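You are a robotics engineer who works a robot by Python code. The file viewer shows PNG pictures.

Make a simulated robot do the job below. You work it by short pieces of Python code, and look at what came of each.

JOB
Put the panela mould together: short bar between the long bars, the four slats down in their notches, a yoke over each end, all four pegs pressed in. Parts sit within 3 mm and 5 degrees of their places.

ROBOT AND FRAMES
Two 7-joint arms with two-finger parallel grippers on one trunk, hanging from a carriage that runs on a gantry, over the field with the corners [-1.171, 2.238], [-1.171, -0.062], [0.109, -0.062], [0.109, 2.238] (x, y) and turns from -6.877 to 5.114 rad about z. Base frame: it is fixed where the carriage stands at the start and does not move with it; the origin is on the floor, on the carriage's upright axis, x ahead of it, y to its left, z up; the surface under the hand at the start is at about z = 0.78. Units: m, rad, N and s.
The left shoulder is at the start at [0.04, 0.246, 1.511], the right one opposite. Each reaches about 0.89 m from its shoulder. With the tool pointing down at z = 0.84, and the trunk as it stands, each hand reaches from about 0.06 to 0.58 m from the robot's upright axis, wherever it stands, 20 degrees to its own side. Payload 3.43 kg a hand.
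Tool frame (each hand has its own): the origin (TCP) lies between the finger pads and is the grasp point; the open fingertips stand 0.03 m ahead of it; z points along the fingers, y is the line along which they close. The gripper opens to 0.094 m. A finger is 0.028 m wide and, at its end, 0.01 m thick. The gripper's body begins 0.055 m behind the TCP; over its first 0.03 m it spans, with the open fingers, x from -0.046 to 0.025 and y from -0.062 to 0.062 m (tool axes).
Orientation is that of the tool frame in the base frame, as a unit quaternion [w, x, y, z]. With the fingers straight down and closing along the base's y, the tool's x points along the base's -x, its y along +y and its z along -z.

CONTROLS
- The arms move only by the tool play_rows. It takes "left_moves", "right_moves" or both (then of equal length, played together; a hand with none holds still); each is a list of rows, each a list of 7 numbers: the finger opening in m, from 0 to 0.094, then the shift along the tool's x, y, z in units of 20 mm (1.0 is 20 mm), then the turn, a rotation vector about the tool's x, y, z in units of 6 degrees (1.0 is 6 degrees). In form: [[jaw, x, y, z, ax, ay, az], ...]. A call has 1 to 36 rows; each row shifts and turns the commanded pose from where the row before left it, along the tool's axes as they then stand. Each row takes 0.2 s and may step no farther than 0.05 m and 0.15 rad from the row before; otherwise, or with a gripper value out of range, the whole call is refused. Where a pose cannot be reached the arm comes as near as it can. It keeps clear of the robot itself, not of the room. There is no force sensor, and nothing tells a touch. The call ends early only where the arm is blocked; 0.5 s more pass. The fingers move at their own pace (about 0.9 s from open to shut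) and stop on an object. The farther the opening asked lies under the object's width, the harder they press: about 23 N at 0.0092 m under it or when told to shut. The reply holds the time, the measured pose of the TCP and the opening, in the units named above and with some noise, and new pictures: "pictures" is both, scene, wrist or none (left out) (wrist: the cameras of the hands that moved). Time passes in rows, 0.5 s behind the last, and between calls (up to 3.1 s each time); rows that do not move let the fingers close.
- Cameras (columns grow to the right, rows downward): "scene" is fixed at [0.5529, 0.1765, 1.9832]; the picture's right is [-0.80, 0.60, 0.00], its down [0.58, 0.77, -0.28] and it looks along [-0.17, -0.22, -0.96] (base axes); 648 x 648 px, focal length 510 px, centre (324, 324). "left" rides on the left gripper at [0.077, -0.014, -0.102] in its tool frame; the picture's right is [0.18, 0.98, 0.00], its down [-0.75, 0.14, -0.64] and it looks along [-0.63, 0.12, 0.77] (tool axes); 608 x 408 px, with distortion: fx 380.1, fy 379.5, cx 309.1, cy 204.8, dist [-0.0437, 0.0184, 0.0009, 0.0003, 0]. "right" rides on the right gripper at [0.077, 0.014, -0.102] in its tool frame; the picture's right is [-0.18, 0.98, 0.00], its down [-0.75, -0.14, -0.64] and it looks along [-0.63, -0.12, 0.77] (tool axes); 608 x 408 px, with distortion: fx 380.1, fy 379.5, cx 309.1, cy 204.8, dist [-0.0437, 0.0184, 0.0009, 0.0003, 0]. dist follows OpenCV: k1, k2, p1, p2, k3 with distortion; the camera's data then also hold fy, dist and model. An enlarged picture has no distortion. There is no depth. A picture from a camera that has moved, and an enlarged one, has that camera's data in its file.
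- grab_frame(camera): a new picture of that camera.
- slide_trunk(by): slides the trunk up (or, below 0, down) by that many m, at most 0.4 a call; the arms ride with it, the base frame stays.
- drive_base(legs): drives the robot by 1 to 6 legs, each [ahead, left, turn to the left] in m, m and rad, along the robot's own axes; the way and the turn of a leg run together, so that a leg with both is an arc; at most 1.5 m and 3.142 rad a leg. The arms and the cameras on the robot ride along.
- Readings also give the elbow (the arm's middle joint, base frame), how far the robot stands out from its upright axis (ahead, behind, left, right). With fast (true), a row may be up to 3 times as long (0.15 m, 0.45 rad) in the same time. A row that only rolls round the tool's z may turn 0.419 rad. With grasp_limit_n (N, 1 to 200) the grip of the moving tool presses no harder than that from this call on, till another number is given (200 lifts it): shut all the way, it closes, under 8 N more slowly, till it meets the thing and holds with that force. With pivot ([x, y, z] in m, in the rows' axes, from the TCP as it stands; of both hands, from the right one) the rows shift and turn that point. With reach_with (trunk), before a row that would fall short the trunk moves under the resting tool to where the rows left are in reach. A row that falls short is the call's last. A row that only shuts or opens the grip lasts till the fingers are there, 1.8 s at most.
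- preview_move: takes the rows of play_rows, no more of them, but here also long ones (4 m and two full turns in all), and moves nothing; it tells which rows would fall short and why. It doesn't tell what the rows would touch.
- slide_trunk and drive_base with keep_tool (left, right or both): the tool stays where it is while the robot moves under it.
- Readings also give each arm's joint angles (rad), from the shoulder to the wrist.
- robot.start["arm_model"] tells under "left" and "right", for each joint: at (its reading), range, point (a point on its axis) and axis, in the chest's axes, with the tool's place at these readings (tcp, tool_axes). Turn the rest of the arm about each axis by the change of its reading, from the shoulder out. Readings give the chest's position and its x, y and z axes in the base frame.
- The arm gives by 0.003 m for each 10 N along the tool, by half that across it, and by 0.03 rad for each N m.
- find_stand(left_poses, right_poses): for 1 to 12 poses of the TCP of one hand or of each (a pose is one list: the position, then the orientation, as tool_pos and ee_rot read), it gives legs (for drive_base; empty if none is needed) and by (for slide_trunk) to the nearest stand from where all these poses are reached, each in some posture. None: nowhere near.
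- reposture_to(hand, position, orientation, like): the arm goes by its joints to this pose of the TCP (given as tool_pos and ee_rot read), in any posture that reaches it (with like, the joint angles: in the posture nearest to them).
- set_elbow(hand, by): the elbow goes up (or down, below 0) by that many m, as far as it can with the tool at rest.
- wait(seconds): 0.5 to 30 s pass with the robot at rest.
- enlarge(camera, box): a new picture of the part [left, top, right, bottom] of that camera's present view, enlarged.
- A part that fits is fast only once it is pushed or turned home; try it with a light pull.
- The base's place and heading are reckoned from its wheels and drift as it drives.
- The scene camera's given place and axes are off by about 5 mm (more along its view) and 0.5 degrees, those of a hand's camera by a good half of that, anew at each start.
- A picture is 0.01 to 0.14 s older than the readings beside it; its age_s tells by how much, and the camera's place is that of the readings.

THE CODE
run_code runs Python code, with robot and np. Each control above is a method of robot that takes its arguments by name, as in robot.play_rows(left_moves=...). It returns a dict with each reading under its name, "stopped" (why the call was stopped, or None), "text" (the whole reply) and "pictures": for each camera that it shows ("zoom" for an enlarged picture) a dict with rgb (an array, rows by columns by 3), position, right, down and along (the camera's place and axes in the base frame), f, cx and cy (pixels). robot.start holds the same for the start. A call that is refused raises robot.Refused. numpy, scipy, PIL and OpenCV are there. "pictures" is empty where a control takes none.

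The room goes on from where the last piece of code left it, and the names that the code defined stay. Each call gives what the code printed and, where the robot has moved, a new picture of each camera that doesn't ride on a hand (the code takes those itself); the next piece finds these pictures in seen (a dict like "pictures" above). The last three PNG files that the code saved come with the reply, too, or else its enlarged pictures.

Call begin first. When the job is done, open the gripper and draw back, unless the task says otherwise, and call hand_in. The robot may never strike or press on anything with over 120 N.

Request:
begin()

```text
The code runs in /workdir/runs/start0.
clock: 0.0
left_tool_pos: [0.5039, 0.4747, 1.0879]
left_ee_rot: [0.0, 0.0, 1.0, -0.001]
left_finger_gap: 0.0943
left_joint angles: [0.354, 0.236, 0.276, 1.422, 0.431, -1.855, -0.757]
left_elbow: [0.1806, 0.3345, 1.2159]
right_tool_pos: [0.4635, -0.4617, 1.1168]
right_ee_rot: [0.0, 0.001, 1.0, 0.001]
right_finger_gap: 0.0941
right_joint angles: [1.274, 1.143, -1.564, 1.51, -1.3, -0.105, 1.923]
right_elbow: [0.2026, -0.5374, 1.4621]
trunk travel left (down, up): [-0.664, 0.117]
robot x, y, heading: [0.0017, 0.0006, 0.001]
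stands out: [0.558, 0.094, 0.537, 0.606]
chest position: [-0.0011, -0.0001, 1.5119]
chest axes: [[1.0, 0.0, 0.0], [0.0, 1.0, 0.0], [0.0, 0.0, 1.0]]
at 0 s; pictures: scene
```

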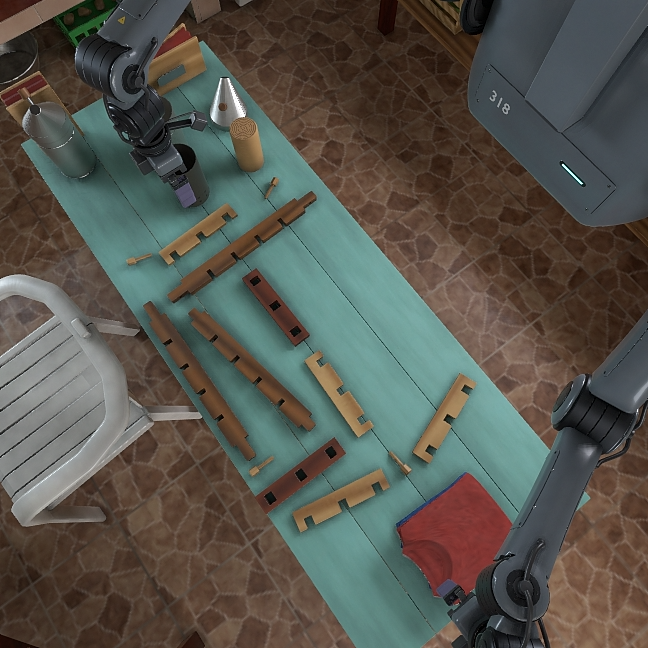

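```python
print(robot.start.keys())
print(robot.start['text'])
print(robot.start['arm_model'])
import inspect
print([m for m in dir(robot) if not m.startswith('_')])
from PIL import Image
def save(p,name):
    Image.fromarray(p['rgb']).save(name)
for i,b in enumerate([[110,160,330,380],[130,280,350,500],[240,330,490,580]]):
    r=robot.enlarge(camera='scene',box=b)
    p=r['pictures']['zoom']
    print({k:v for k,v in p.items() if k!='rgb'},p['rgb'].shape)
    save(p,f'z{i}.png')
```

```text
dict_keys(['stopped', 'text', 'clock', 'left_tool_pos', 'left_ee_rot', 'left_finger_gap', 'left_joint angles', 'left_elbow', 'right_tool_pos', 'right_ee_rot', 'right_finger_gap', 'right_joint angles', 'right_elbow', 'trunk travel left (down, up)', 'robot x, y, heading', 'stands out', 'chest position', 'chest axes', 'pictures', 'arm_model'])
clock: 0.0
left_tool_pos: [0.5039, 0.4747, 1.0879]
left_ee_rot: [0.0, 0.0, 1.0, -0.001]
left_finger_gap: 0.0943
left_joint angles: [0.354, 0.236, 0.276, 1.422, 0.431, -1.855, -0.757]
left_elbow: [0.1806, 0.3345, 1.2159]
right_tool_pos: [0.4635, -0.4617, 1.1168]
right_ee_rot: [0.0, 0.001, 1.0, 0.001]
right_finger_gap: 0.0941
right_joint angles: [1.274, 1.143, -1.564, 1.51, -1.3, -0.105, 1.923]
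right_elbow: [0.2026, -0.5374, 1.4621]
trunk travel left (down, up): [-0.664, 0.117]
robot x, y, heading: [0.0017, 0.0006, 0.001]
stands out: [0.558, 0.094, 0.537, 0.606]
chest position: [-0.0011, -0.0001, 1.5119]
chest axes: [[1.0, 0.0, 0.0], [0.0, 1.0, 0.0], [0.0, 0.0, 1.0]]
{'left': {'at': [0.35448, 0.23597, 0.27506, 1.42227, 0.4304, -1.85441, -0.75677], 'range': [[-1.15192, 2.96706], [-0.40143, 2.56563], [-2.56563, 2.56563], [0.03491, 2.51327], [-1.46608, 1.46608], [-2.00713, 2.00713], [-3.00197, 3.00197]], 'point': [[0.04, 0.1732, 0.0], [0.04, 0.2462, 0.0], [0.0743, 0.2699, -0.0927], [0.1819, 0.3336, -0.2966], [0.4489, 0.4234, -0.2546], [0.5034, 0.4749, -0.2328], [0.5034, 0.4749, -0.2878]], 'axis': [[0.0, -1.0, 0.0], [0.9378, 0.0, 0.3472], [-0.3375, -0.2338, 0.9118], [0.3328, -0.9357, -0.1167], [-0.2034, -0.1921, 0.9601], [0.6866, -0.727, 0.0], [0.0, 0.0001, 1.0]], 'slides': [False, False, False, False, False, False, False], 'tcp': [0.5034, 0.4749, -0.4228], 'tool_axes': [[-1.0, -0.0001, 0.0], [-0.0001, 1.0, -0.0001], [0.0, -0.0001, -1.0]]}, 'right': {'at': [1.27444, 1.14302, -1.56347, 1.51023, -1.30079, -0.10524, 1.92405], 'range': [[-1.15192, 2.96706], [-0.40143, 2.56563], [-2.56563, 2.56563], [0.03491, 2.51327], [-1.46608, 1.46608], [-2.00713, 2.00713], [-3.00197, 3.00197]], 'point': [[0.04, -0.1732, 0.0], [0.04, -0.2462, 0.0], [0.0803, -0.3387, -0.0123], [0.2017, -0.5415, -0.0491], [0.4657, -0.4691, -0.1276], [0.4628, -0.4613, -0.2053], [0.4628, -0.4613, -0.2603]], 'axis': [[0.0, -1.0, 0.0], [-0.2921, 0.0, -0.9564], [0.3967, -0.9099, -0.1212], [0.2857, -0.003, 0.9583], [0.3432, -0.9333, -0.1053], [0.9385, 0.3452, -0.0004], [-0.0005, 0.0, -1.0]], 'slides': [False, False, False, False, False, False, False], 'tcp': [0.4627, -0.4613, -0.3953], 'tool_axes': [[-1.0, 0.0009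, 0.0005], [0.0009, 1.0, 0.0], [-0.0005, 0.0, -1.0]]}}
['Refused', 'start']
{'position': array([0.5529, 0.1765, 1.9832]), 'right': array([-0.7968,  0.6042,  0.    ]), 'down': array([ 0.5803,  0.7653, -0.2785]), 'along': array([-0.1683, -0.2219, -0.9604]), 'f': 1501.1, 'cx': 630.3, 'cy': 483.1, 'age_s': 0.027} (648, 648, 3)
{'position': array([0.5529, 0.1765, 1.9832]), 'right': array([-0.7968,  0.6042,  0.    ]), 'down': array([ 0.5803,  0.7653, -0.2785]), 'along': array([-0.1683, -0.2219, -0.9604]), 'f': 1501.1, 'cx': 571.4, 'cy': 129.6, 'age_s': 0.027} (648, 648, 3)
{'position': array([0.5529, 0.1765, 1.9832]), 'right': array([-0.7968,  0.6042,  0.    ]), 'down': array([ 0.5803,  0.7653, -0.2785]), 'along': array([-0.1683, -0.2219, -0.9604]), 'f': 1321.0, 'cx': 217.7, 'cy': -15.6, 'age_s': 0.027} (648, 648, 3)
at 0 s; pictures: z0.png, z1.png, z2.png
```

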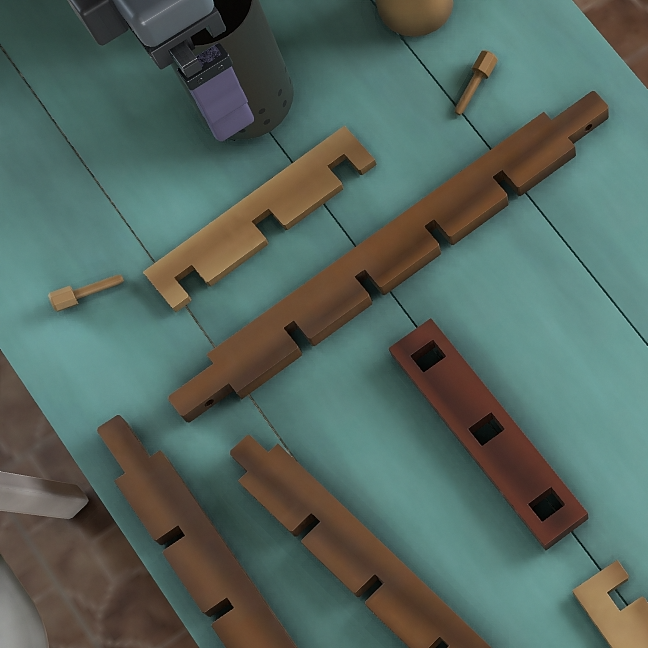

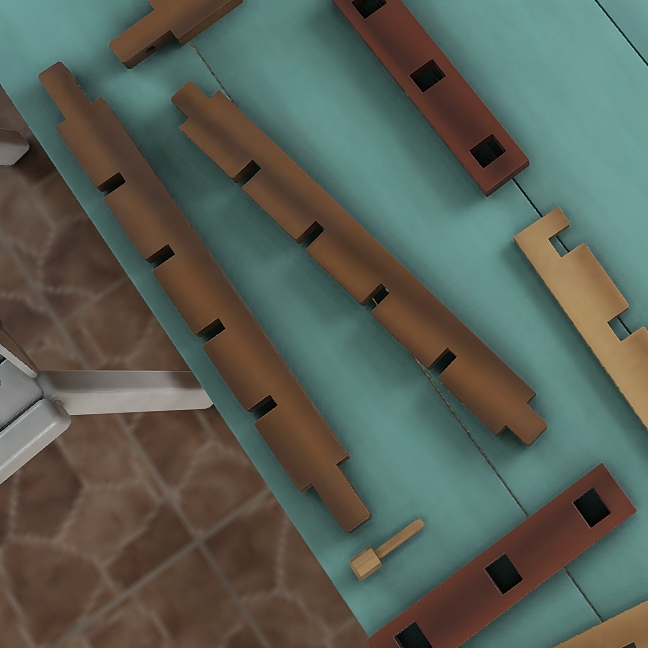

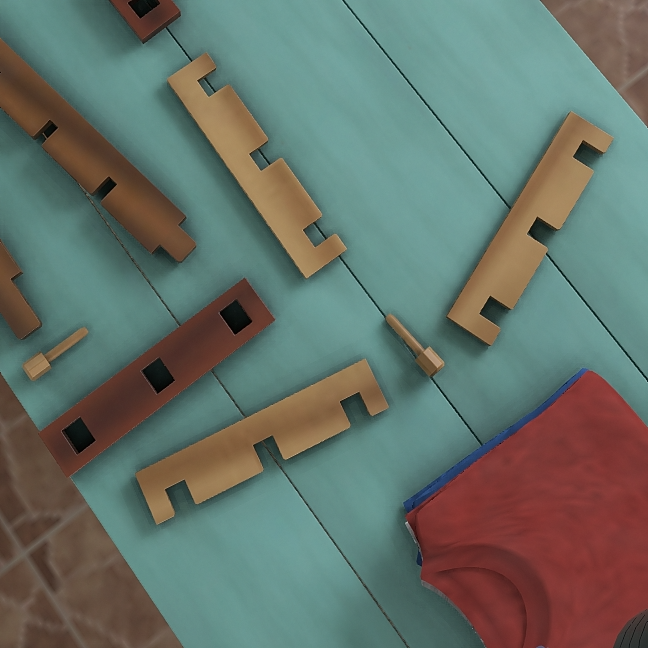

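```python
import cv2, pickle
from PIL import Image, ImageDraw
from scipy.spatial.transform import Rotation as Rot
np.set_printoptions(precision=4,suppress=True,linewidth=150)
def proj(p,P):
    P=np.asarray(P,float); d=P-p['position']
    x=d@p['right'];y=d@p['down'];z=d@p['along']
    xn=x/z;yn=y/z
    if 'dist' in p and p['dist'] is not None:
        k1,k2,p1,p2,k3=p['dist']; r2=xn*xn+yn*yn
        rad=1+k1*r2+k2*r2*r2+k3*r2**3
        xd=xn*rad+2*p1*xn*yn+p2*(r2+2*xn*xn); yd=yn*rad+p1*(r2+2*yn*yn)+2*p2*xn*yn
        xn,yn=xd,yd
    return np.stack([p['cx']+p['f']*xn,p['cy']+p.get('fy',p['f'])*yn],-1)
def ray(p,u,v):
    xn=(u-p['cx'])/p['f'];yn=(v-p['cy'])/p.get('fy',p['f'])
    if 'dist' in p and p['dist'] is not None:
        xd,yd=xn,yn;k1,k2,p1,p2,k3=p['dist']
        for _ in range(10):
            r2=xn*xn+yn*yn;rad=1+k1*r2+k2*r2*r2+k3*r2**3
            xn,yn=(xd-2*p1*xn*yn-p2*(r2+2*xn*xn))/rad,(yd-p1*(r2+2*yn*yn)-2*p2*xn*yn)/rad
    d=np.array(p['along'])+xn*np.array(p['right'])+yn*np.array(p['down'])
    return d/np.linalg.norm(d)
def onz(p,u,v,z):
    d=ray(p,u,v);return p['position']+d*(z-p['position'][2])/d[2]
def ortho(pics,xr,yr,z,res=0.001,grid=0.05,name=None):
    # image: up = +x, left=+y
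    xs=np.arange(xr[1],xr[0],-res);ys=np.arange(yr[1],yr[0],-res)
    X,Y=np.meshgrid(xs,ys,indexing='ij');P=np.stack([X,Y,np.full_like(X,z)],-1)
    out=np.zeros(X.shape+(3,),np.uint8)
    for p in pics:
        uv=proj(p,P).astype(np.float32);h,w=p['rgb'].shape[:2]
        im=cv2.remap(p['rgb'],uv[...,0]-0.5,uv[...,1]-0.5,cv2.INTER_CUBIC)
        m=(uv[...,0]>2)&(uv[...,0]<w-2)&(uv[...,1]>2)&(uv[...,1]<h-2)&(((P-p['position'])@p['along'])>0)
        out[m]=im[m]
    I=Image.fromarray(out)
    if grid:
        D=ImageDraw.Draw(I,'RGBA')
        for x in np.arange(np.ceil(xr[0]/grid)*grid,xr[1],grid):
            r=(xr[1]-x)/res;D.line([(0,r),(out.shape[1],r)],fill=(255,255,255,60));D.text((2,r),f'{x:.2f}',fill=(255,255,0))
        for y in np.arange(np.ceil(yr[0]/grid)*grid,yr[1],grid):
            c=(yr[1]-y)/res;D.line([(c,0),(c,out.shape[0])],fill=(255,255,255,60));D.text((c+2,2),f'{y:.2f}',fill=(255,255,0))
    if name:I.save(name)
    return out
def scene_tiles(box,step=100):
    T=[]
    for v in range(box[1],box[3],step):
        for u in range(box[0],box[2],step):
            T.append(robot.enlarge(camera='scene',box=[u-4,v-4,u+step+4,v+step+4])['pictures']['zoom'])
    return T
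S0=robot.start['pictures']['scene']
T0=scene_tiles([100,150,500,550])
ortho([S0]+T0,(0.1,0.85),(-0.75,0.75),0.79,0.001,0.05,'o.png')
print(robot.grab_frame(camera='left')['pictures']['left'].keys())
save(robot.grab_frame(camera='left')['pictures']['left'],'l.png')
save(robot.grab_frame(camera='right')['pictures']['right'],'r.png')
```

```text
dict_keys(['position', 'right', 'down', 'along', 'f', 'cx', 'cy', 'fy', 'dist', 'model', 'age_s', 'rgb'])
at 0 s; pictures: o.png, l.png, r.png
```

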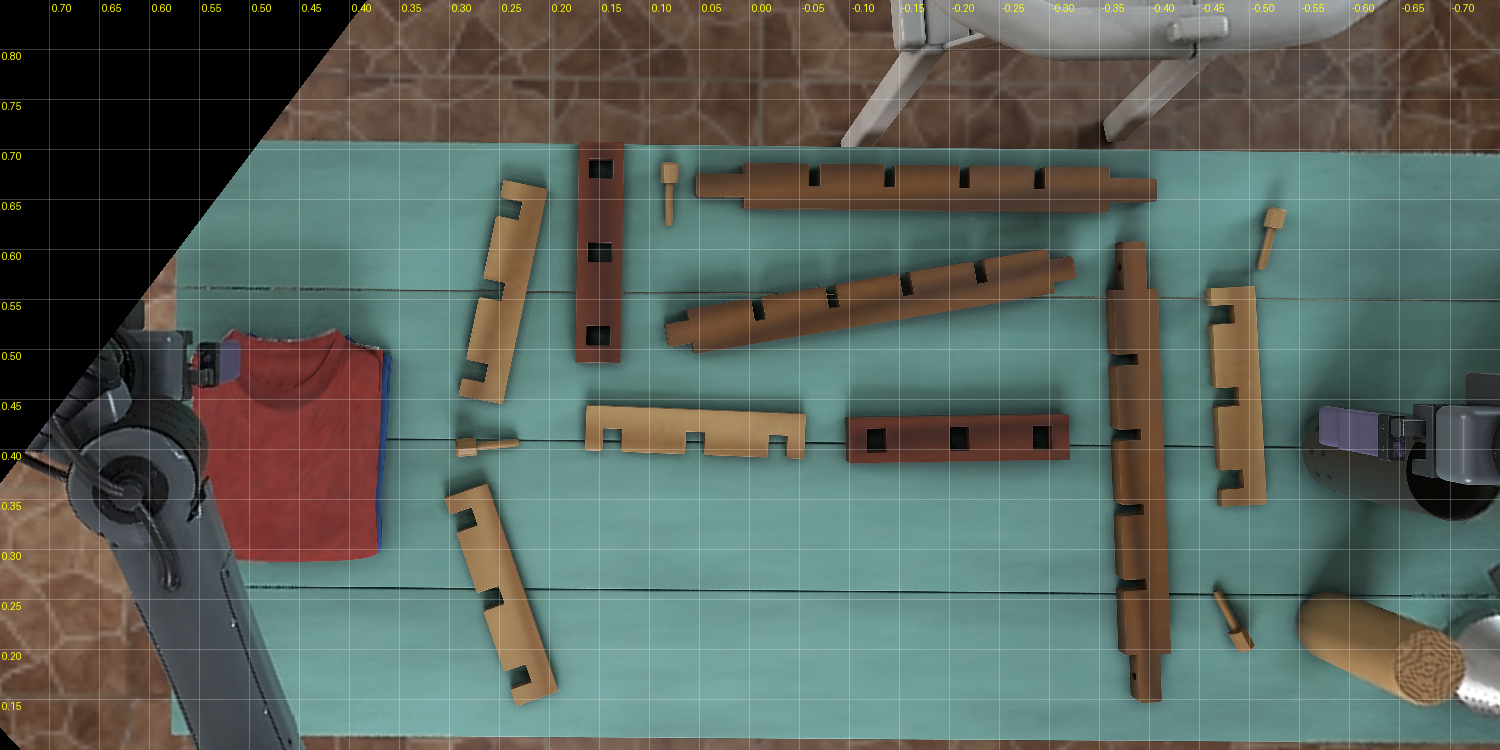

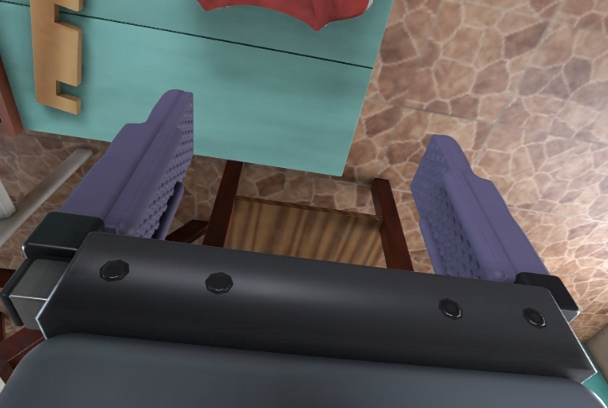

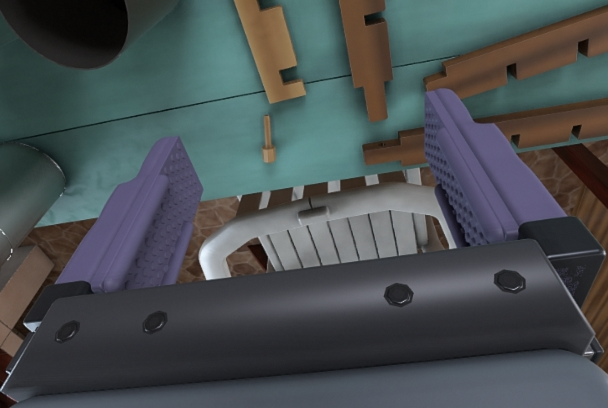

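```python
import time
r=robot.grab_frame(camera='left');print(r['text']);print(r.keys())
A=[];t=time.time()
for i in range(8):
    r=robot.wait(seconds=0.5)
    A.append(list(r['left_tool_pos'])+list(r['left_ee_rot'])+list(r['right_tool_pos'])+list(r['right_ee_rot'])+[r['left_finger_gap']])
print(time.time()-t)
A=np.array(A);print(A);print(A.std(0)*1000)
print(r['text'])
for i in range(4):
    t=time.time();p=robot.grab_frame(camera='left')['pictures']['left'];print(time.time()-t,p['position'],p['right'],p['down'],p['along'])
for i in range(2):
    t=time.time();p=robot.enlarge(camera='left',box=[0,0,304,204])['pictures']['zoom'];print(time.time()-t,{k:v for k,v in p.items() if k!='rgb'},p['rgb'].shape)
ortho([S0]+T0,(0.45,0.72),(-0.42,0.32),0.80,0.0005,0.05,'o.png');
```

```text
taken
dict_keys(['stopped', 'text', 'taken', 'pictures'])
3.730278491973877
[[ 0.504   0.4746  1.0879  0.      0.      1.     -0.001   0.4635 -0.4617  1.1167  0.      0.001   1.      0.001   0.0943]
 [ 0.5039  0.4746  1.0879  0.      0.      1.     -0.001   0.4635 -0.4617  1.1167  0.      0.      1.      0.001   0.0943]
 [ 0.5039  0.4747  1.0879  0.      0.      1.     -0.001   0.4635 -0.4617  1.1167  0.      0.001   1.      0.001   0.0943]
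 [ 0.5039  0.4747  1.0879  0.      0.      1.     -0.001   0.4635 -0.4617  1.1167  0.      0.001   1.      0.001   0.0943]
 [ 0.5039  0.4747  1.0879  0.      0.      1.     -0.001   0.4635 -0.4617  1.1167  0.      0.001   1.      0.001   0.0943]
 [ 0.5039  0.4747  1.0879  0.      0.      1.     -0.001   0.4635 -0.4617  1.1167  0.      0.001   1.      0.001   0.0943]
 [ 0.5039  0.4747  1.0879  0.      0.      1.     -0.001   0.4635 -0.4617  1.1167  0.      0.001   1.      0.001   0.0943]
 [ 0.5039  0.4747  1.0879  0.      0.      1.     -0.001   0.4635 -0.4617  1.1167  0.      0.001   1.      0.001   0.0943]]
[0.0331 0.0433 0.     0.     0.     0.     0.     0.     0.     0.     0.     0.3307 0.     0.     0.    ]
clock: 4.1
left_tool_pos: [0.5039, 0.4747, 1.0879]
left_ee_rot: [0.0, 0.0, 1.0, -0.001]
left_finger_gap: 0.0943
left_joint angles: [0.354, 0.236, 0.276, 1.422, 0.431, -1.855, -0.757]
left_elbow: [0.1806, 0.3345, 1.2159]
right_tool_pos: [0.4635, -0.4617, 1.1167]
right_ee_rot: [0.0, 0.001, 1.0, 0.001]
right_finger_gap: 0.0941
right_joint angles: [1.274, 1.143, -1.564, 1.51, -1.3, -0.105, 1.923]
right_elbow: [0.2026, -0.5374, 1.4621]
trunk travel left (down, up): [-0.664, 0.117]
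robot x, y, heading: [0.0017, 0.0006, 0.001]
stands out: [0.558, 0.094, 0.537, 0.606]
chest position: [-0.0011, -0.0001, 1.5119]
chest axes: [[1.0, 0.0, 0.0], [0.0, 1.0, 0.0], [0.0, 0.0, 1.0]]
1.6617865562438965 [0.4275 0.4606 1.1891] [-0.1832  0.9831  0.0006] [0.7533 0.14   0.6427] [ 0.6317  0.1182 -0.7661]
1.4566771984100342 [0.4275 0.4606 1.1891] [-0.1832  0.9831  0.0006] [0.7533 0.14   0.6427] [ 0.6317  0.1182 -0.7661]
1.2503502368927002 [0.4275 0.4606 1.1891] [-0.1832  0.9831  0.0006] [0.7533 0.14   0.6427] [ 0.6317  0.1182 -0.7661]
1.361358404159546 [0.4275 0.4606 1.1891] [-0.1832  0.9831  0.0006] [0.7533 0.14   0.6427] [ 0.6317  0.1182 -0.7661]
1.1053531169891357 {'position': array([0.4275, 0.4606, 1.1891]), 'right': array([-0.1832,  0.9831,  0.0006]), 'down': array([0.7533, 0.14  , 0.6427]), 'along': array([ 0.6317,  0.1182, -0.7661]), 'f': 739.1, 'cx': 617.9, 'cy': 410.8, 'age_s': 0.04} (410, 608, 3)
1.2318503856658936 {'position': array([0.4275, 0.4606, 1.1891]), 'right': array([-0.1832,  0.9831,  0.0006]), 'down': array([0.7533, 0.14  , 0.6427]), 'along': array([ 0.6317,  0.1182, -0.7661]), 'f': 739.1, 'cx': 617.9, 'cy': 410.8, 'age_s': 0.04} (410, 608, 3)
at 4 s; pictures: scene, o.png
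```

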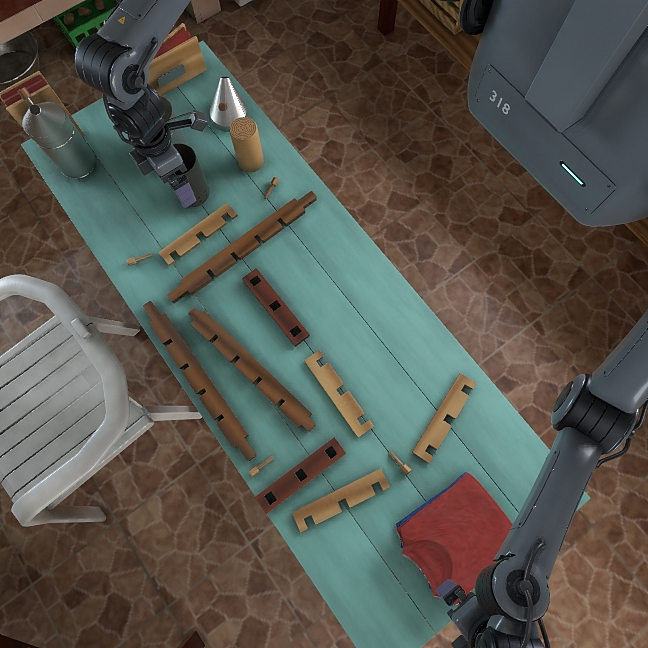

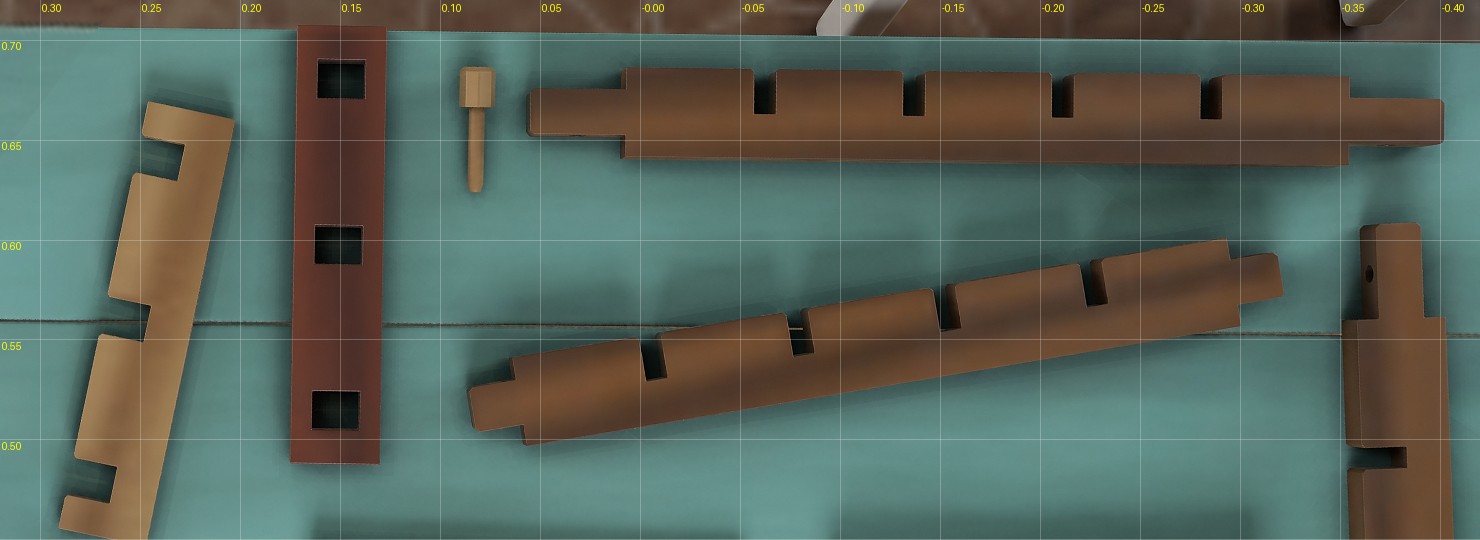

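```python
from scipy.optimize import least_squares
ST=dict(r) if 'left_tool_pos' in r else None
ST=robot.wait(seconds=0.5)
R0=np.array([[-1,0,0],[0,1,0],[0,0,-1.]])
def Rz(a):return Rot.from_euler('z',a,degrees=True).as_matrix()
def Ry(a):return Rot.from_euler('y',a,degrees=True).as_matrix()
def Rx(a):return Rot.from_euler('x',a,degrees=True).as_matrix()
def Rd(yaw=0,pitch=0,roll=0):return Rz(yaw)@R0@Ry(pitch)@Rx(roll)
def q2R(q):return Rot.from_quat([q[1],q[2],q[3],q[0]]).as_matrix()
def R2q(R):
    q=Rot.from_matrix(R).as_quat();return [float(q[3]),float(q[0]),float(q[1]),float(q[2])]
def rv(R):return Rot.from_matrix(R).as_rotvec()
def vr(v):return Rot.from_rotvec(v).as_matrix()
def pose(h):return np.array(ST[h+'_tool_pos'],float),q2R(ST[h+'_ee_rot'])
JAW={'left':0.094,'right':0.094}
def upd(r):
    global ST
    if 'left_tool_pos' in r: ST=r
    if r.get('stopped'): print('STOPPED:',r['stopped'])
    return r
def mkrows(p,R,wps,jaw,vs=0.03,va=0.12,n=None):
    rows=[]
    for k,(p1,R1) in enumerate(wps):
        p1=np.array(p1,float);w=rv(R.T@R1)
        m=n[k] if n else max(1,int(np.ceil(max(np.linalg.norm(p1-p)/vs,np.linalg.norm(w)/va)-1e-9)))
        dp=(p1-p)/m;dw=w/m
        for i in range(m):
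            rows.append([float(jaw)]+[float(x) for x in R.T@dp/0.02]+[float(x) for x in np.degrees(dw)/6])
            R=R@vr(dw)
        p=p1;R=R1
    return rows
def show(h=None):
    for h in ([h] if h else ['left','right']):
        p,R=pose(h);print(h,p,'x',R[:,0].round(3),'z',R[:,2].round(3),'gap',ST[h+'_finger_gap'],'q',ST[h+'_joint angles'],'elb',ST[h+'_elbow'],'chest z',ST['chest position'][2])
AM=robot.start['arm_model']
def fk(h,q,chest=None,pts=False):
    m=AM[h];R=np.eye(3);t=np.zeros(3);P=[]
    for i in range(7):
        pt=np.array(m['point'][i]);ax=np.array(m['axis'][i]);ax=ax/np.linalg.norm(ax)
        P.append(R@pt+t)
        Ri=vr(ax*(q[i]-m['at'][i]));t=t+R@(pt-Ri@pt);R=R@Ri
    c=np.array(ST['chest position'] if chest is None else chest);C=np.array(ST['chest axes']).T
    p=C@(R@np.array(m['tcp'])+t)+c;Rt=C@R@np.array(m['tool_axes']).T
    return (p,Rt,np.array(P)@C.T+c) if pts else (p,Rt)
def ik(h,p,R,q0=None,chest=None,wreg=0.01):
    lo,hi=np.array(AM[h]['range']).T
    q0=np.array(ST[h+'_joint angles'] if q0 is None else q0,float);q0=np.clip(q0,lo+0.031,hi-0.031)
    def f(q):
        a,b=fk(h,q,chest);return np.r_[(a-p)*5,rv(b.T@R),wreg*(q-q0)]
    s=least_squares(f,q0,bounds=(lo+0.03,hi-0.03))
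    e=f(s.x);return s.x,np.linalg.norm(e[:3])/5,np.linalg.norm(e[3:6])
def preview(h,wps):
    p,R=pose(h);rows=mkrows(p,R,wps,JAW[h],vs=0.15,va=0.4)
    return robot.preview_move(**{h+'_moves':rows})['text']
print(fk('left',ST['left_joint angles']))
print(preview('left',[([0.40,0.2,1.02],Rd(0,0))]))
print(preview('left',[([0.40,0.2,1.02],Rd(0,-25))]))
print(Rd(0,-25),Rd(0,25))
```

```text
(array([0.5019, 0.475 , 1.0888]), array([[-1.    , -0.0013, -0.0008],
       [-0.0013,  1.    , -0.001 ],
       [ 0.0008, -0.001 , -1.    ]]))
left hand would fall short: row 1, 2, 3 (row 1: the arm would meet the robot's body; short by 0.032 m and 0.0 rad; another posture of the arm reaches the last pose; with reach_with the robot looks for a place from which the rows are in reach)
every row is in reach
[[-0.9063  0.      0.4226]
 [ 0.      1.      0.    ]
 [-0.4226  0.     -0.9063]] [[-0.9063  0.     -0.4226]
 [ 0.      1.      0.    ]
 [ 0.4226  0.     -0.9063]]
at 5 s; pictures: scene
```

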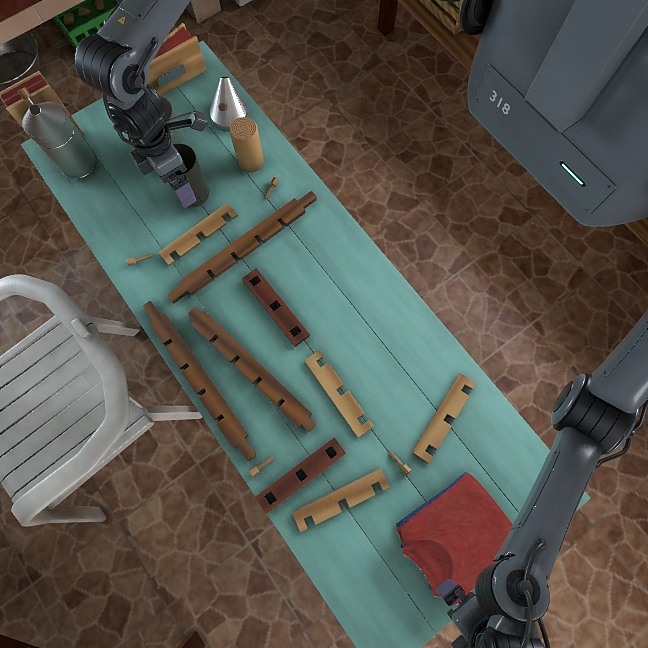

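```python
for z in [1.0,1.1,1.2,1.3,1.4]:
    print(z,onz(S0,470,112,z),onz(S0,590,225,z),onz(S0,490,66,z),onz(S0,613,187,z))
rng=np.random.default_rng(0)
def iks(h,p,R,chest=None,n=25):
    lo,hi=np.array(AM[h]['range']).T;out=[]
    for i in range(n):
        q,e1,e2=ik(h,np.array(p),R,rng.uniform(lo,hi),chest,wreg=0.0005)
        if e1<1e-3 and e2<5e-3:
            out.append((np.min(np.r_[q-lo,hi-q]),q,fk(h,q,chest,True)[2][3]))
    return sorted(out,key=lambda a:-a[0])
for cz in [1.5,1.35,1.25]:
  for p in [[0.25,0.0,0.84],[0.45,0.1,0.84],[0.66,0.0,0.81],[0.66,0.1,0.81]]:
    o=iks('left',p,R0,[0,0,cz],12)
    print(cz,p,len(o),[(round(a[0],2),a[1].round(2),a[2].round(2)) for a in o[:2]])
save(robot.enlarge(camera='scene',box=[400,0,648,248])['pictures']['zoom'],'z.png')
```

```text
1.0 [-0.1898 -0.251   1.    ] [-0.2032  0.1166  1.    ] [-0.313  -0.3185  1.    ] [-0.3089  0.0821  1.    ]
1.1 [-0.1143 -0.2075  1.1   ] [-0.1263  0.1227  1.1   ] [-0.2249 -0.2682  1.1   ] [-0.2212  0.0917  1.1   ]
1.2 [-0.0388 -0.164   1.2   ] [-0.0494  0.1288  1.2   ] [-0.1369 -0.2178  1.2   ] [-0.1336  0.1013  1.2   ]
1.3 [ 0.0368 -0.1205  1.3   ] [0.0275 0.1349 1.3   ] [-0.0488 -0.1675  1.3   ] [-0.0459  0.1109  1.3   ]
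1.4 [ 0.1123 -0.0771  1.4   ] [0.1044 0.141  1.4   ] [ 0.0393 -0.1171  1.4   ] [0.0417 0.1205 1.4   ]
1.5 [0.25, 0.0, 0.84] 3 [(np.float64(0.54), array([-0.03,  0.14, -0.9 ,  1.42, -0.22, -1.28,  1.11]), array([0.05, 0.27, 1.16])), (np.float64(0.14), array([-0.27, -0.26, -0.56,  1.34,  0.85, -1.08, -0.28]), array([-0.02,  0.14,  1.18]))]
1.5 [0.45, 0.1, 0.84] 4 [(np.float64(0.56), array([ 0.58,  0.17, -1.  ,  0.84, -0.9 , -0.82,  1.63]), array([0.24, 0.28, 1.23])), (np.float64(0.43), array([ 0.28,  0.03, -0.45,  0.99, -0.42, -1.2 ,  0.83]), array([0.16, 0.24, 1.18]))]
1.5 [0.66, 0.0, 0.81] 0 []
1.5 [0.66, 0.1, 0.81] 0 []
1.35 [0.25, 0.0, 0.84] 6 [(np.float64(0.29), array([-0.07,  0.19, -0.98,  1.91,  0.33, -1.71,  0.66]), array([0.03, 0.29, 1.01])), (np.float64(0.28), array([ 0.01,  0.21, -1.11,  1.88,  0.68, -1.73,  0.45]), array([0.06, 0.29, 1.01]))]
1.35 [0.45, 0.1, 0.84] 8 [(np.float64(0.32), array([ 0.12, -0.04, -0.35,  1.57,  0.02, -1.69,  0.33]), array([0.11, 0.22, 1.02])), (np.float64(0.32), array([ 0.12, -0.03, -0.37,  1.57,  0.1 , -1.69,  0.27]), array([0.11, 0.22, 1.02]))]
1.35 [0.66, 0.0, 0.81] 0 []
1.35 [0.66, 0.1, 0.81] 0 []
1.25 [0.25, 0.0, 0.84] 1 [(np.float64(0.34), array([ 1.67, -0.06, -2.17,  2.1 , -0.99, -0.2 , -2.65]), array([0.38, 0.2 , 1.27]))]
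1.25 [0.45, 0.1, 0.84] 4 [(np.float64(0.05), array([ 0.17, -0.05, -0.35,  1.79,  0.04, -1.96,  0.32]), array([0.13, 0.22, 0.92])), (np.float64(0.04), array([ 0.15, -0.13, -0.24,  1.78, -0.23, -1.97,  0.47]), array([0.12, 0.2 , 0.92]))]
1.25 [0.66, 0.0, 0.81] 0 []
1.25 [0.66, 0.1, 0.81] 3 [(np.float64(0.25), array([ 0.87, -0.15, -0.15,  0.62, -0.2 , -1.5 ,  0.41]), array([0.31, 0.19, 1.06])), (np.float64(0.24), array([ 0.86, -0.16, -0.15,  0.63, -0.12, -1.5 ,  0.34]), array([0.31, 0.19, 1.06]))]
at 5 s; pictures: z.png
```

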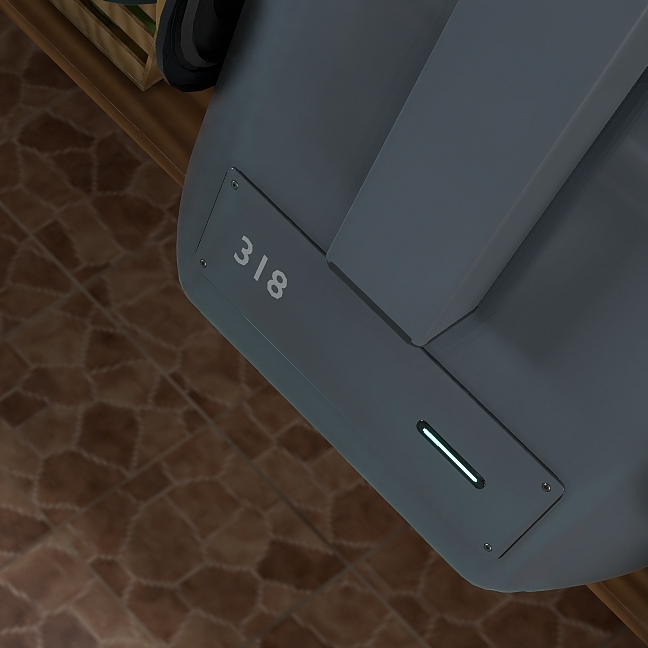

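```python
def play(h,rows,**kw):
    r=None
    for i in range(0,len(rows),36):
        r=upd(robot.play_rows(**{h+'_moves':rows[i:i+36]},**kw))
        if r.get('stopped') or 'short' in r['text']:
            print(r['text'].split('clock')[0]);break
    return r
def err(h,p,R):
    a,b=pose(h);return np.linalg.norm(a-p),np.linalg.norm(rv(b.T@R))
def move(h,wps,jaw=None,vs=0.035,va=0.13,check=True,fix=0,**kw):
    if isinstance(wps,tuple):wps=[wps]
    if jaw is not None:JAW[h]=jaw
    p,R=pose(h);rows=mkrows(p,R,wps,JAW[h],vs,va)
    if check:
        t=robot.preview_move(**{h+'_moves':rows if len(rows)<=36 else mkrows(p,R,wps,JAW[h],0.12,0.4)})['text']
        if 'every row is in reach' not in t:
            raise RuntimeError(t)
    r=play(h,rows,**kw)
    pt,Rt=np.array(wps[-1][0],float),wps[-1][1]
    for k in range(fix):
        e=err(h,pt,Rt)
        if (e[0]<0.00025 and e[1]<0.002) or e[0]>0.01:break
        p,R=pose(h);r=play(h,mkrows(p,R,[(pt,Rt)],JAW[h]),**kw)
    e=err(h,pt,Rt)
    if e[0]>0.003 or e[1]>0.02:print('!! move err',h,e)
    return r
PICS=[]
def grab(cam,box=None,tag=None):
    p=robot.enlarge(camera=cam,box=box)['pictures']['zoom'] if box is not None else robot.grab_frame(camera=cam)['pictures'][cam]
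    p=dict(p);p['cam']=cam;p['tag']=tag;p['st']={k:v for k,v in ST.items() if k not in('pictures','text')}
    return p
r=upd(robot.set_elbow(hand='left',by=0.2));print(r['text'][:200]);show('left')
r=move('left',([0.45,0.2,1.03],Rd(0,0)));show('left');print(err('left',np.array([0.45,0.2,1.03]),R0))
p=grab('left');save(p,'l.png')
```

```text
clock: 5.9
left_tool_pos: [0.504, 0.475, 1.0881]
left_ee_rot: [0.001, 0.0, 1.0, 0.0]
left_finger_gap: 0.0943
left_joint angles: [0.442, 0.386, -0.047, 1.257, 1.223, -1.962, -1.323]
left_elbow: [0.2047
left [0.504  0.475  1.0881] x [-1.     0.    -0.002] z [ 0.002  0.    -1.   ] gap 0.0943 q [0.442, 0.386, -0.047, 1.257, 1.223, -1.962, -1.323] elb [0.2047, 0.3719, 1.242] chest z 1.5119
Traceback (most recent call last):
  File "code6", line 34, in <module>
    r=move('left',([0.45,0.2,1.03],Rd(0,0)));show('left');print(err('left',np.array([0.45,0.2,1.03]),R0))
  File "code6", line 18, in move
    raise RuntimeError(t)
RuntimeError: left hand would fall short: row 3, 4, 5, 6, 7, 8, 9 (row 3: the arm would meet the robot's body; short by 0.021 m and 0.0 rad; another posture of the arm reaches the last pose; with reach_with the robot looks for a place from which the rows are in reach)
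at 6 s; pictures: scene
```

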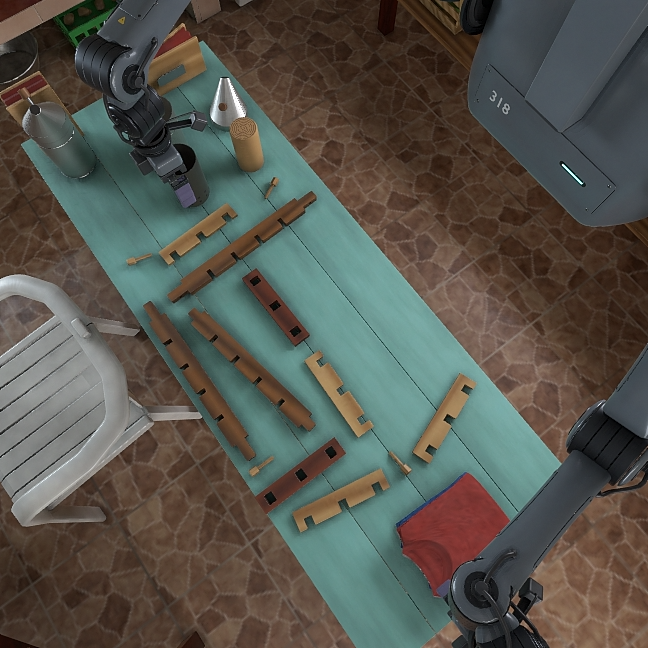

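```python
qr=ST['right_joint angles']
print(fk('left',qr))
def family(h,p,R,chest=None,n=40):
    o=iks(h,p,R,chest,n)
    o=sorted(o,key=lambda a:a[2][2])
    for a in o:print(round(a[0],2),a[1].round(2),a[2].round(2))
for p,c in [([0.45,0.3,1.08],1.51),([0.35,0.0,0.85],1.4),([0.55,0.0,0.82],1.35)]:
    print(p,c);family('left',p,R0,[0,0,c])
```

```text
(array([0.4618, 0.4614, 1.1165]), array([[-1.    , -0.0002, -0.0006],
       [-0.0002,  1.    , -0.0001],
       [ 0.0006, -0.0001, -1.    ]]))
[0.45, 0.3, 1.08] 1.51
0.09 [ 0.09  0.02  0.12  1.82  0.02 -1.92 -0.14] [0.1  0.26 1.18]
0.06 [ 0.11  0.17 -0.09  1.81  0.52 -1.94 -0.41] [0.11 0.3  1.18]
0.06 [ 0.11  0.17 -0.09  1.8   0.52 -1.94 -0.42] [0.11 0.3  1.18]
0.05 [ 0.12  0.22 -0.15  1.79  0.65 -1.96 -0.49] [0.11 0.31 1.18]
0.03 [ 0.14  0.26 -0.21  1.78  0.78 -1.98 -0.56] [0.12 0.33 1.19]
0.03 [ 1.    0.89 -1.28  1.67 -1.44 -0.36  2.27] [0.24 0.49 1.39]
0.03 [ 1.    0.89 -1.28  1.67 -1.44 -0.36  2.27] [0.24 0.49 1.39]
0.03 [ 1.    0.89 -1.28  1.67 -1.44 -0.36  2.27] [0.24 0.49 1.39]
0.03 [ 1.    0.89 -1.28  1.67 -1.44 -0.36  2.27] [0.24 0.49 1.39]
0.03 [ 1.    0.89 -1.28  1.67 -1.44 -0.36  2.27] [0.24 0.49 1.39]
0.08 [ 1.07  0.9  -1.38  1.68 -1.39 -0.33  2.29] [0.25 0.49 1.4 ]
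0.11 [ 1.13  0.91 -1.46  1.69 -1.35 -0.3   2.31] [0.25 0.49 1.41]
0.19 [ 1.24  0.91 -1.63  1.7  -1.28 -0.24  2.34] [0.26 0.49 1.43]
0.4 [ 1.54  0.85 -2.06  1.74 -1.07 -0.11  2.44] [0.28 0.48 1.49]
0.29 [ 1.68  0.79 -2.28  1.76 -0.94 -0.04  2.5 ] [0.3  0.47 1.52]
0.06 [ 1.81  0.69 -2.5   1.78 -0.78  0.03  2.59] [0.31 0.45 1.55]
0.03 [ 1.82 -0.37  2.54  1.79  0.68  0.07 -2.9 ] [0.36 0.14 1.57]
0.03 [ 1.82 -0.37  2.54  1.79  0.68  0.07 -2.9 ] [0.36 0.14 1.57]
0.03 [ 1.82 -0.37  2.54  1.79  0.68  0.07 -2.9 ] [0.36 0.14 1.57]
[0.35, 0.0, 0.85] 1.4
0.4 [ 0.01 -0.01 -0.66  1.59 -0.03 -1.6   0.7 ] [0.07 0.22 1.06]
0.39 [ 0.01 -0.02 -0.6   1.58 -0.31 -1.6   0.92] [0.07 0.22 1.06]
0.39 [ 0.03 -0.01 -0.76  1.57  0.43 -1.6   0.33] [0.07 0.22 1.06]
0.37 [ 0.03 -0.04 -0.54  1.55 -0.63 -1.6   1.17] [0.08 0.22 1.06]
0.36 [ 0.06 -0.04 -0.83  1.52  0.83 -1.6   0.01] [0.08 0.21 1.06]
0.33 [ 0.09 -0.07 -0.47  1.47 -1.08 -1.59  1.56] [0.1  0.21 1.07]
0.03 [ 0.18 -0.07 -0.49  1.37 -1.44 -1.55  1.93] [0.13 0.21 1.07]
0.03 [ 0.11 -0.16 -0.84  1.37  1.44 -1.55 -0.59] [0.1  0.17 1.07]
0.03 [ 0.65  0.17 -1.24  1.37 -1.44 -0.9   2.55] [0.25 0.27 1.14]
0.03 [ 0.65  0.17 -1.24  1.37 -1.44 -0.9   2.55] [0.25 0.27 1.14]
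0.03 [ 0.65  0.17 -1.24  1.37 -1.44 -0.9   2.55] [0.25 0.27 1.14]
0.22 [ 0.95  0.17 -1.69  1.43 -1.24 -0.57  2.77] [0.31 0.27 1.2 ]
0.09 [ 1.13  0.12 -1.95  1.47 -1.1  -0.4   2.91] [0.34 0.26 1.24]
0.06 [ 1.17  0.1  -2.01  1.48 -1.06 -0.36  2.94] [0.35 0.25 1.25]
0.03 [ 1.2   0.08 -2.05  1.48 -1.03 -0.33  2.97] [0.35 0.25 1.26]
0.03 [ 1.2   0.08 -2.05  1.48 -1.03 -0.33  2.97] [0.35 0.25 1.26]
0.03 [ 1.49 -0.18 -2.52  1.55 -0.63 -0.06 -2.97] [0.37 0.17 1.35]
0.03 [ 1.49 -0.18 -2.52  1.55 -0.63 -0.06 -2.97] [0.37 0.17 1.35]
0.03 [ 1.49 -0.18 -2.52  1.55 -0.63 -0.06 -2.97] [0.37 0.17 1.35]
0.03 [ 1.5  -0.19 -2.54  1.55 -0.62 -0.06 -2.96] [0.37 0.16 1.35]
[0.55, 0.0, 0.82] 1.35
0.16 [ 0.53 -0.25 -0.38  0.87  0.05 -1.45  0.41] [0.23 0.15 1.08]
0.15 [ 0.53 -0.25 -0.38  0.87  0.06 -1.45  0.4 ] [0.23 0.15 1.08]
0.15 [ 0.53 -0.25 -0.38  0.87  0.1  -1.45  0.36] [0.23 0.15 1.08]
0.15 [ 0.53 -0.26 -0.38  0.87  0.12 -1.45  0.34] [0.23 0.15 1.08]
0.14 [ 0.53 -0.26 -0.38  0.87  0.13 -1.45  0.33] [0.23 0.15 1.08]
0.18 [ 0.55 -0.22 -0.38  0.87 -0.19 -1.45  0.63] [0.24 0.16 1.08]
0.19 [ 0.55 -0.22 -0.38  0.86 -0.21 -1.45  0.65] [0.24 0.16 1.09]
0.09 [ 0.54 -0.31 -0.37  0.83  0.42 -1.42  0.05] [0.23 0.13 1.09]
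0.03 [ 0.57 -0.37 -0.3   0.75  0.67 -1.36 -0.2 ] [0.23 0.11 1.1 ]
0.03 [ 0.57 -0.37 -0.3   0.75  0.67 -1.36 -0.2 ] [0.23 0.11 1.1 ]
0.03 [ 0.57 -0.37 -0.3   0.75  0.67 -1.36 -0.2 ] [0.23 0.11 1.1 ]
0.03 [ 0.57 -0.37 -0.3   0.75  0.67 -1.36 -0.2 ] [0.23 0.11 1.1 ]
0.03 [ 0.57 -0.37 -0.3   0.75  0.67 -1.36 -0.2 ] [0.23 0.11 1.1 ]
0.26 [ 0.77 -0.15 -0.57  0.6  -0.92 -1.2   1.4 ] [0.29 0.18 1.13]
0.26 [ 0.78 -0.15 -0.58  0.59 -0.93 -1.18  1.42] [0.29 0.18 1.13]
0.26 [ 0.81 -0.14 -0.63  0.56 -0.97 -1.14  1.47] [0.3  0.18 1.14]
0.22 [ 0.99 -0.18 -1.05  0.36 -1.12 -0.72  1.78] [0.32 0.16 1.18]
0.19 [ 1.04 -0.21 -1.22  0.3  -1.14 -0.55  1.86] [0.33 0.15 1.19]
0.18 [ 1.05 -0.22 -1.28  0.28 -1.14 -0.49  1.89] [0.33 0.14 1.2 ]
0.16 [ 1.24 -0.24 -2.23  0.55 -0.98  0.28  2.55] [0.34 0.14 1.23]
at 6 s; pictures: none, as the robot has not moved
```

```python
r=move('left',[([0.48,0.42,0.97],Rd(0,0)),([0.42,0.18,0.94],Rd(0,0))]);show('left');print(err('left',np.array([0.42,0.18,0.94]),R0))
p=grab('left');save(p,'l.png');PICS.append(p)
```

```text
left [0.4188 0.1802 0.9404] x [-1.  0.  0.] z [ 0.  0. -1.] gap 0.0943 q [0.099, -0.133, -0.25, 1.403, 1.223, -1.459, -0.958] elb [0.1008, 0.1932, 1.1816] chest z 1.5118
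(np.float64(0.0012806248474865718), np.float64(0.0))
at 9 s; pictures: scene, l.png
```

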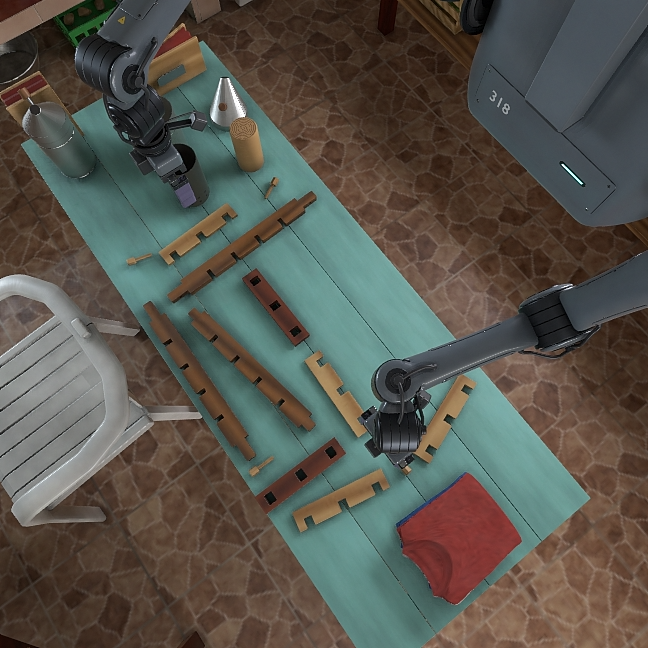

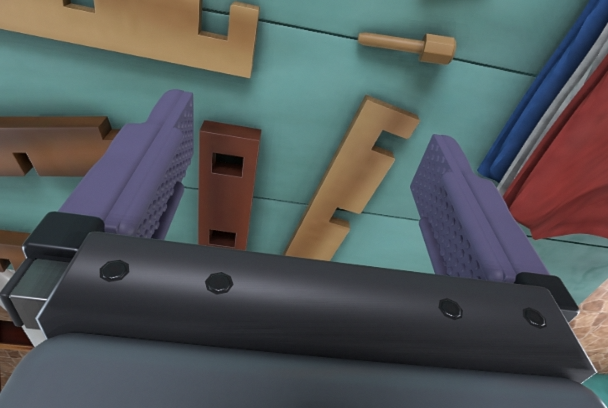

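```python
for i,b in enumerate([[120,0,290,114],[170,100,320,200],[340,0,490,100]]):
    p=grab('left',b);save(p,f'z{i}.png');PICS.append(p)
```

```text
at 9 s; pictures: z0.png, z1.png, z2.png
```

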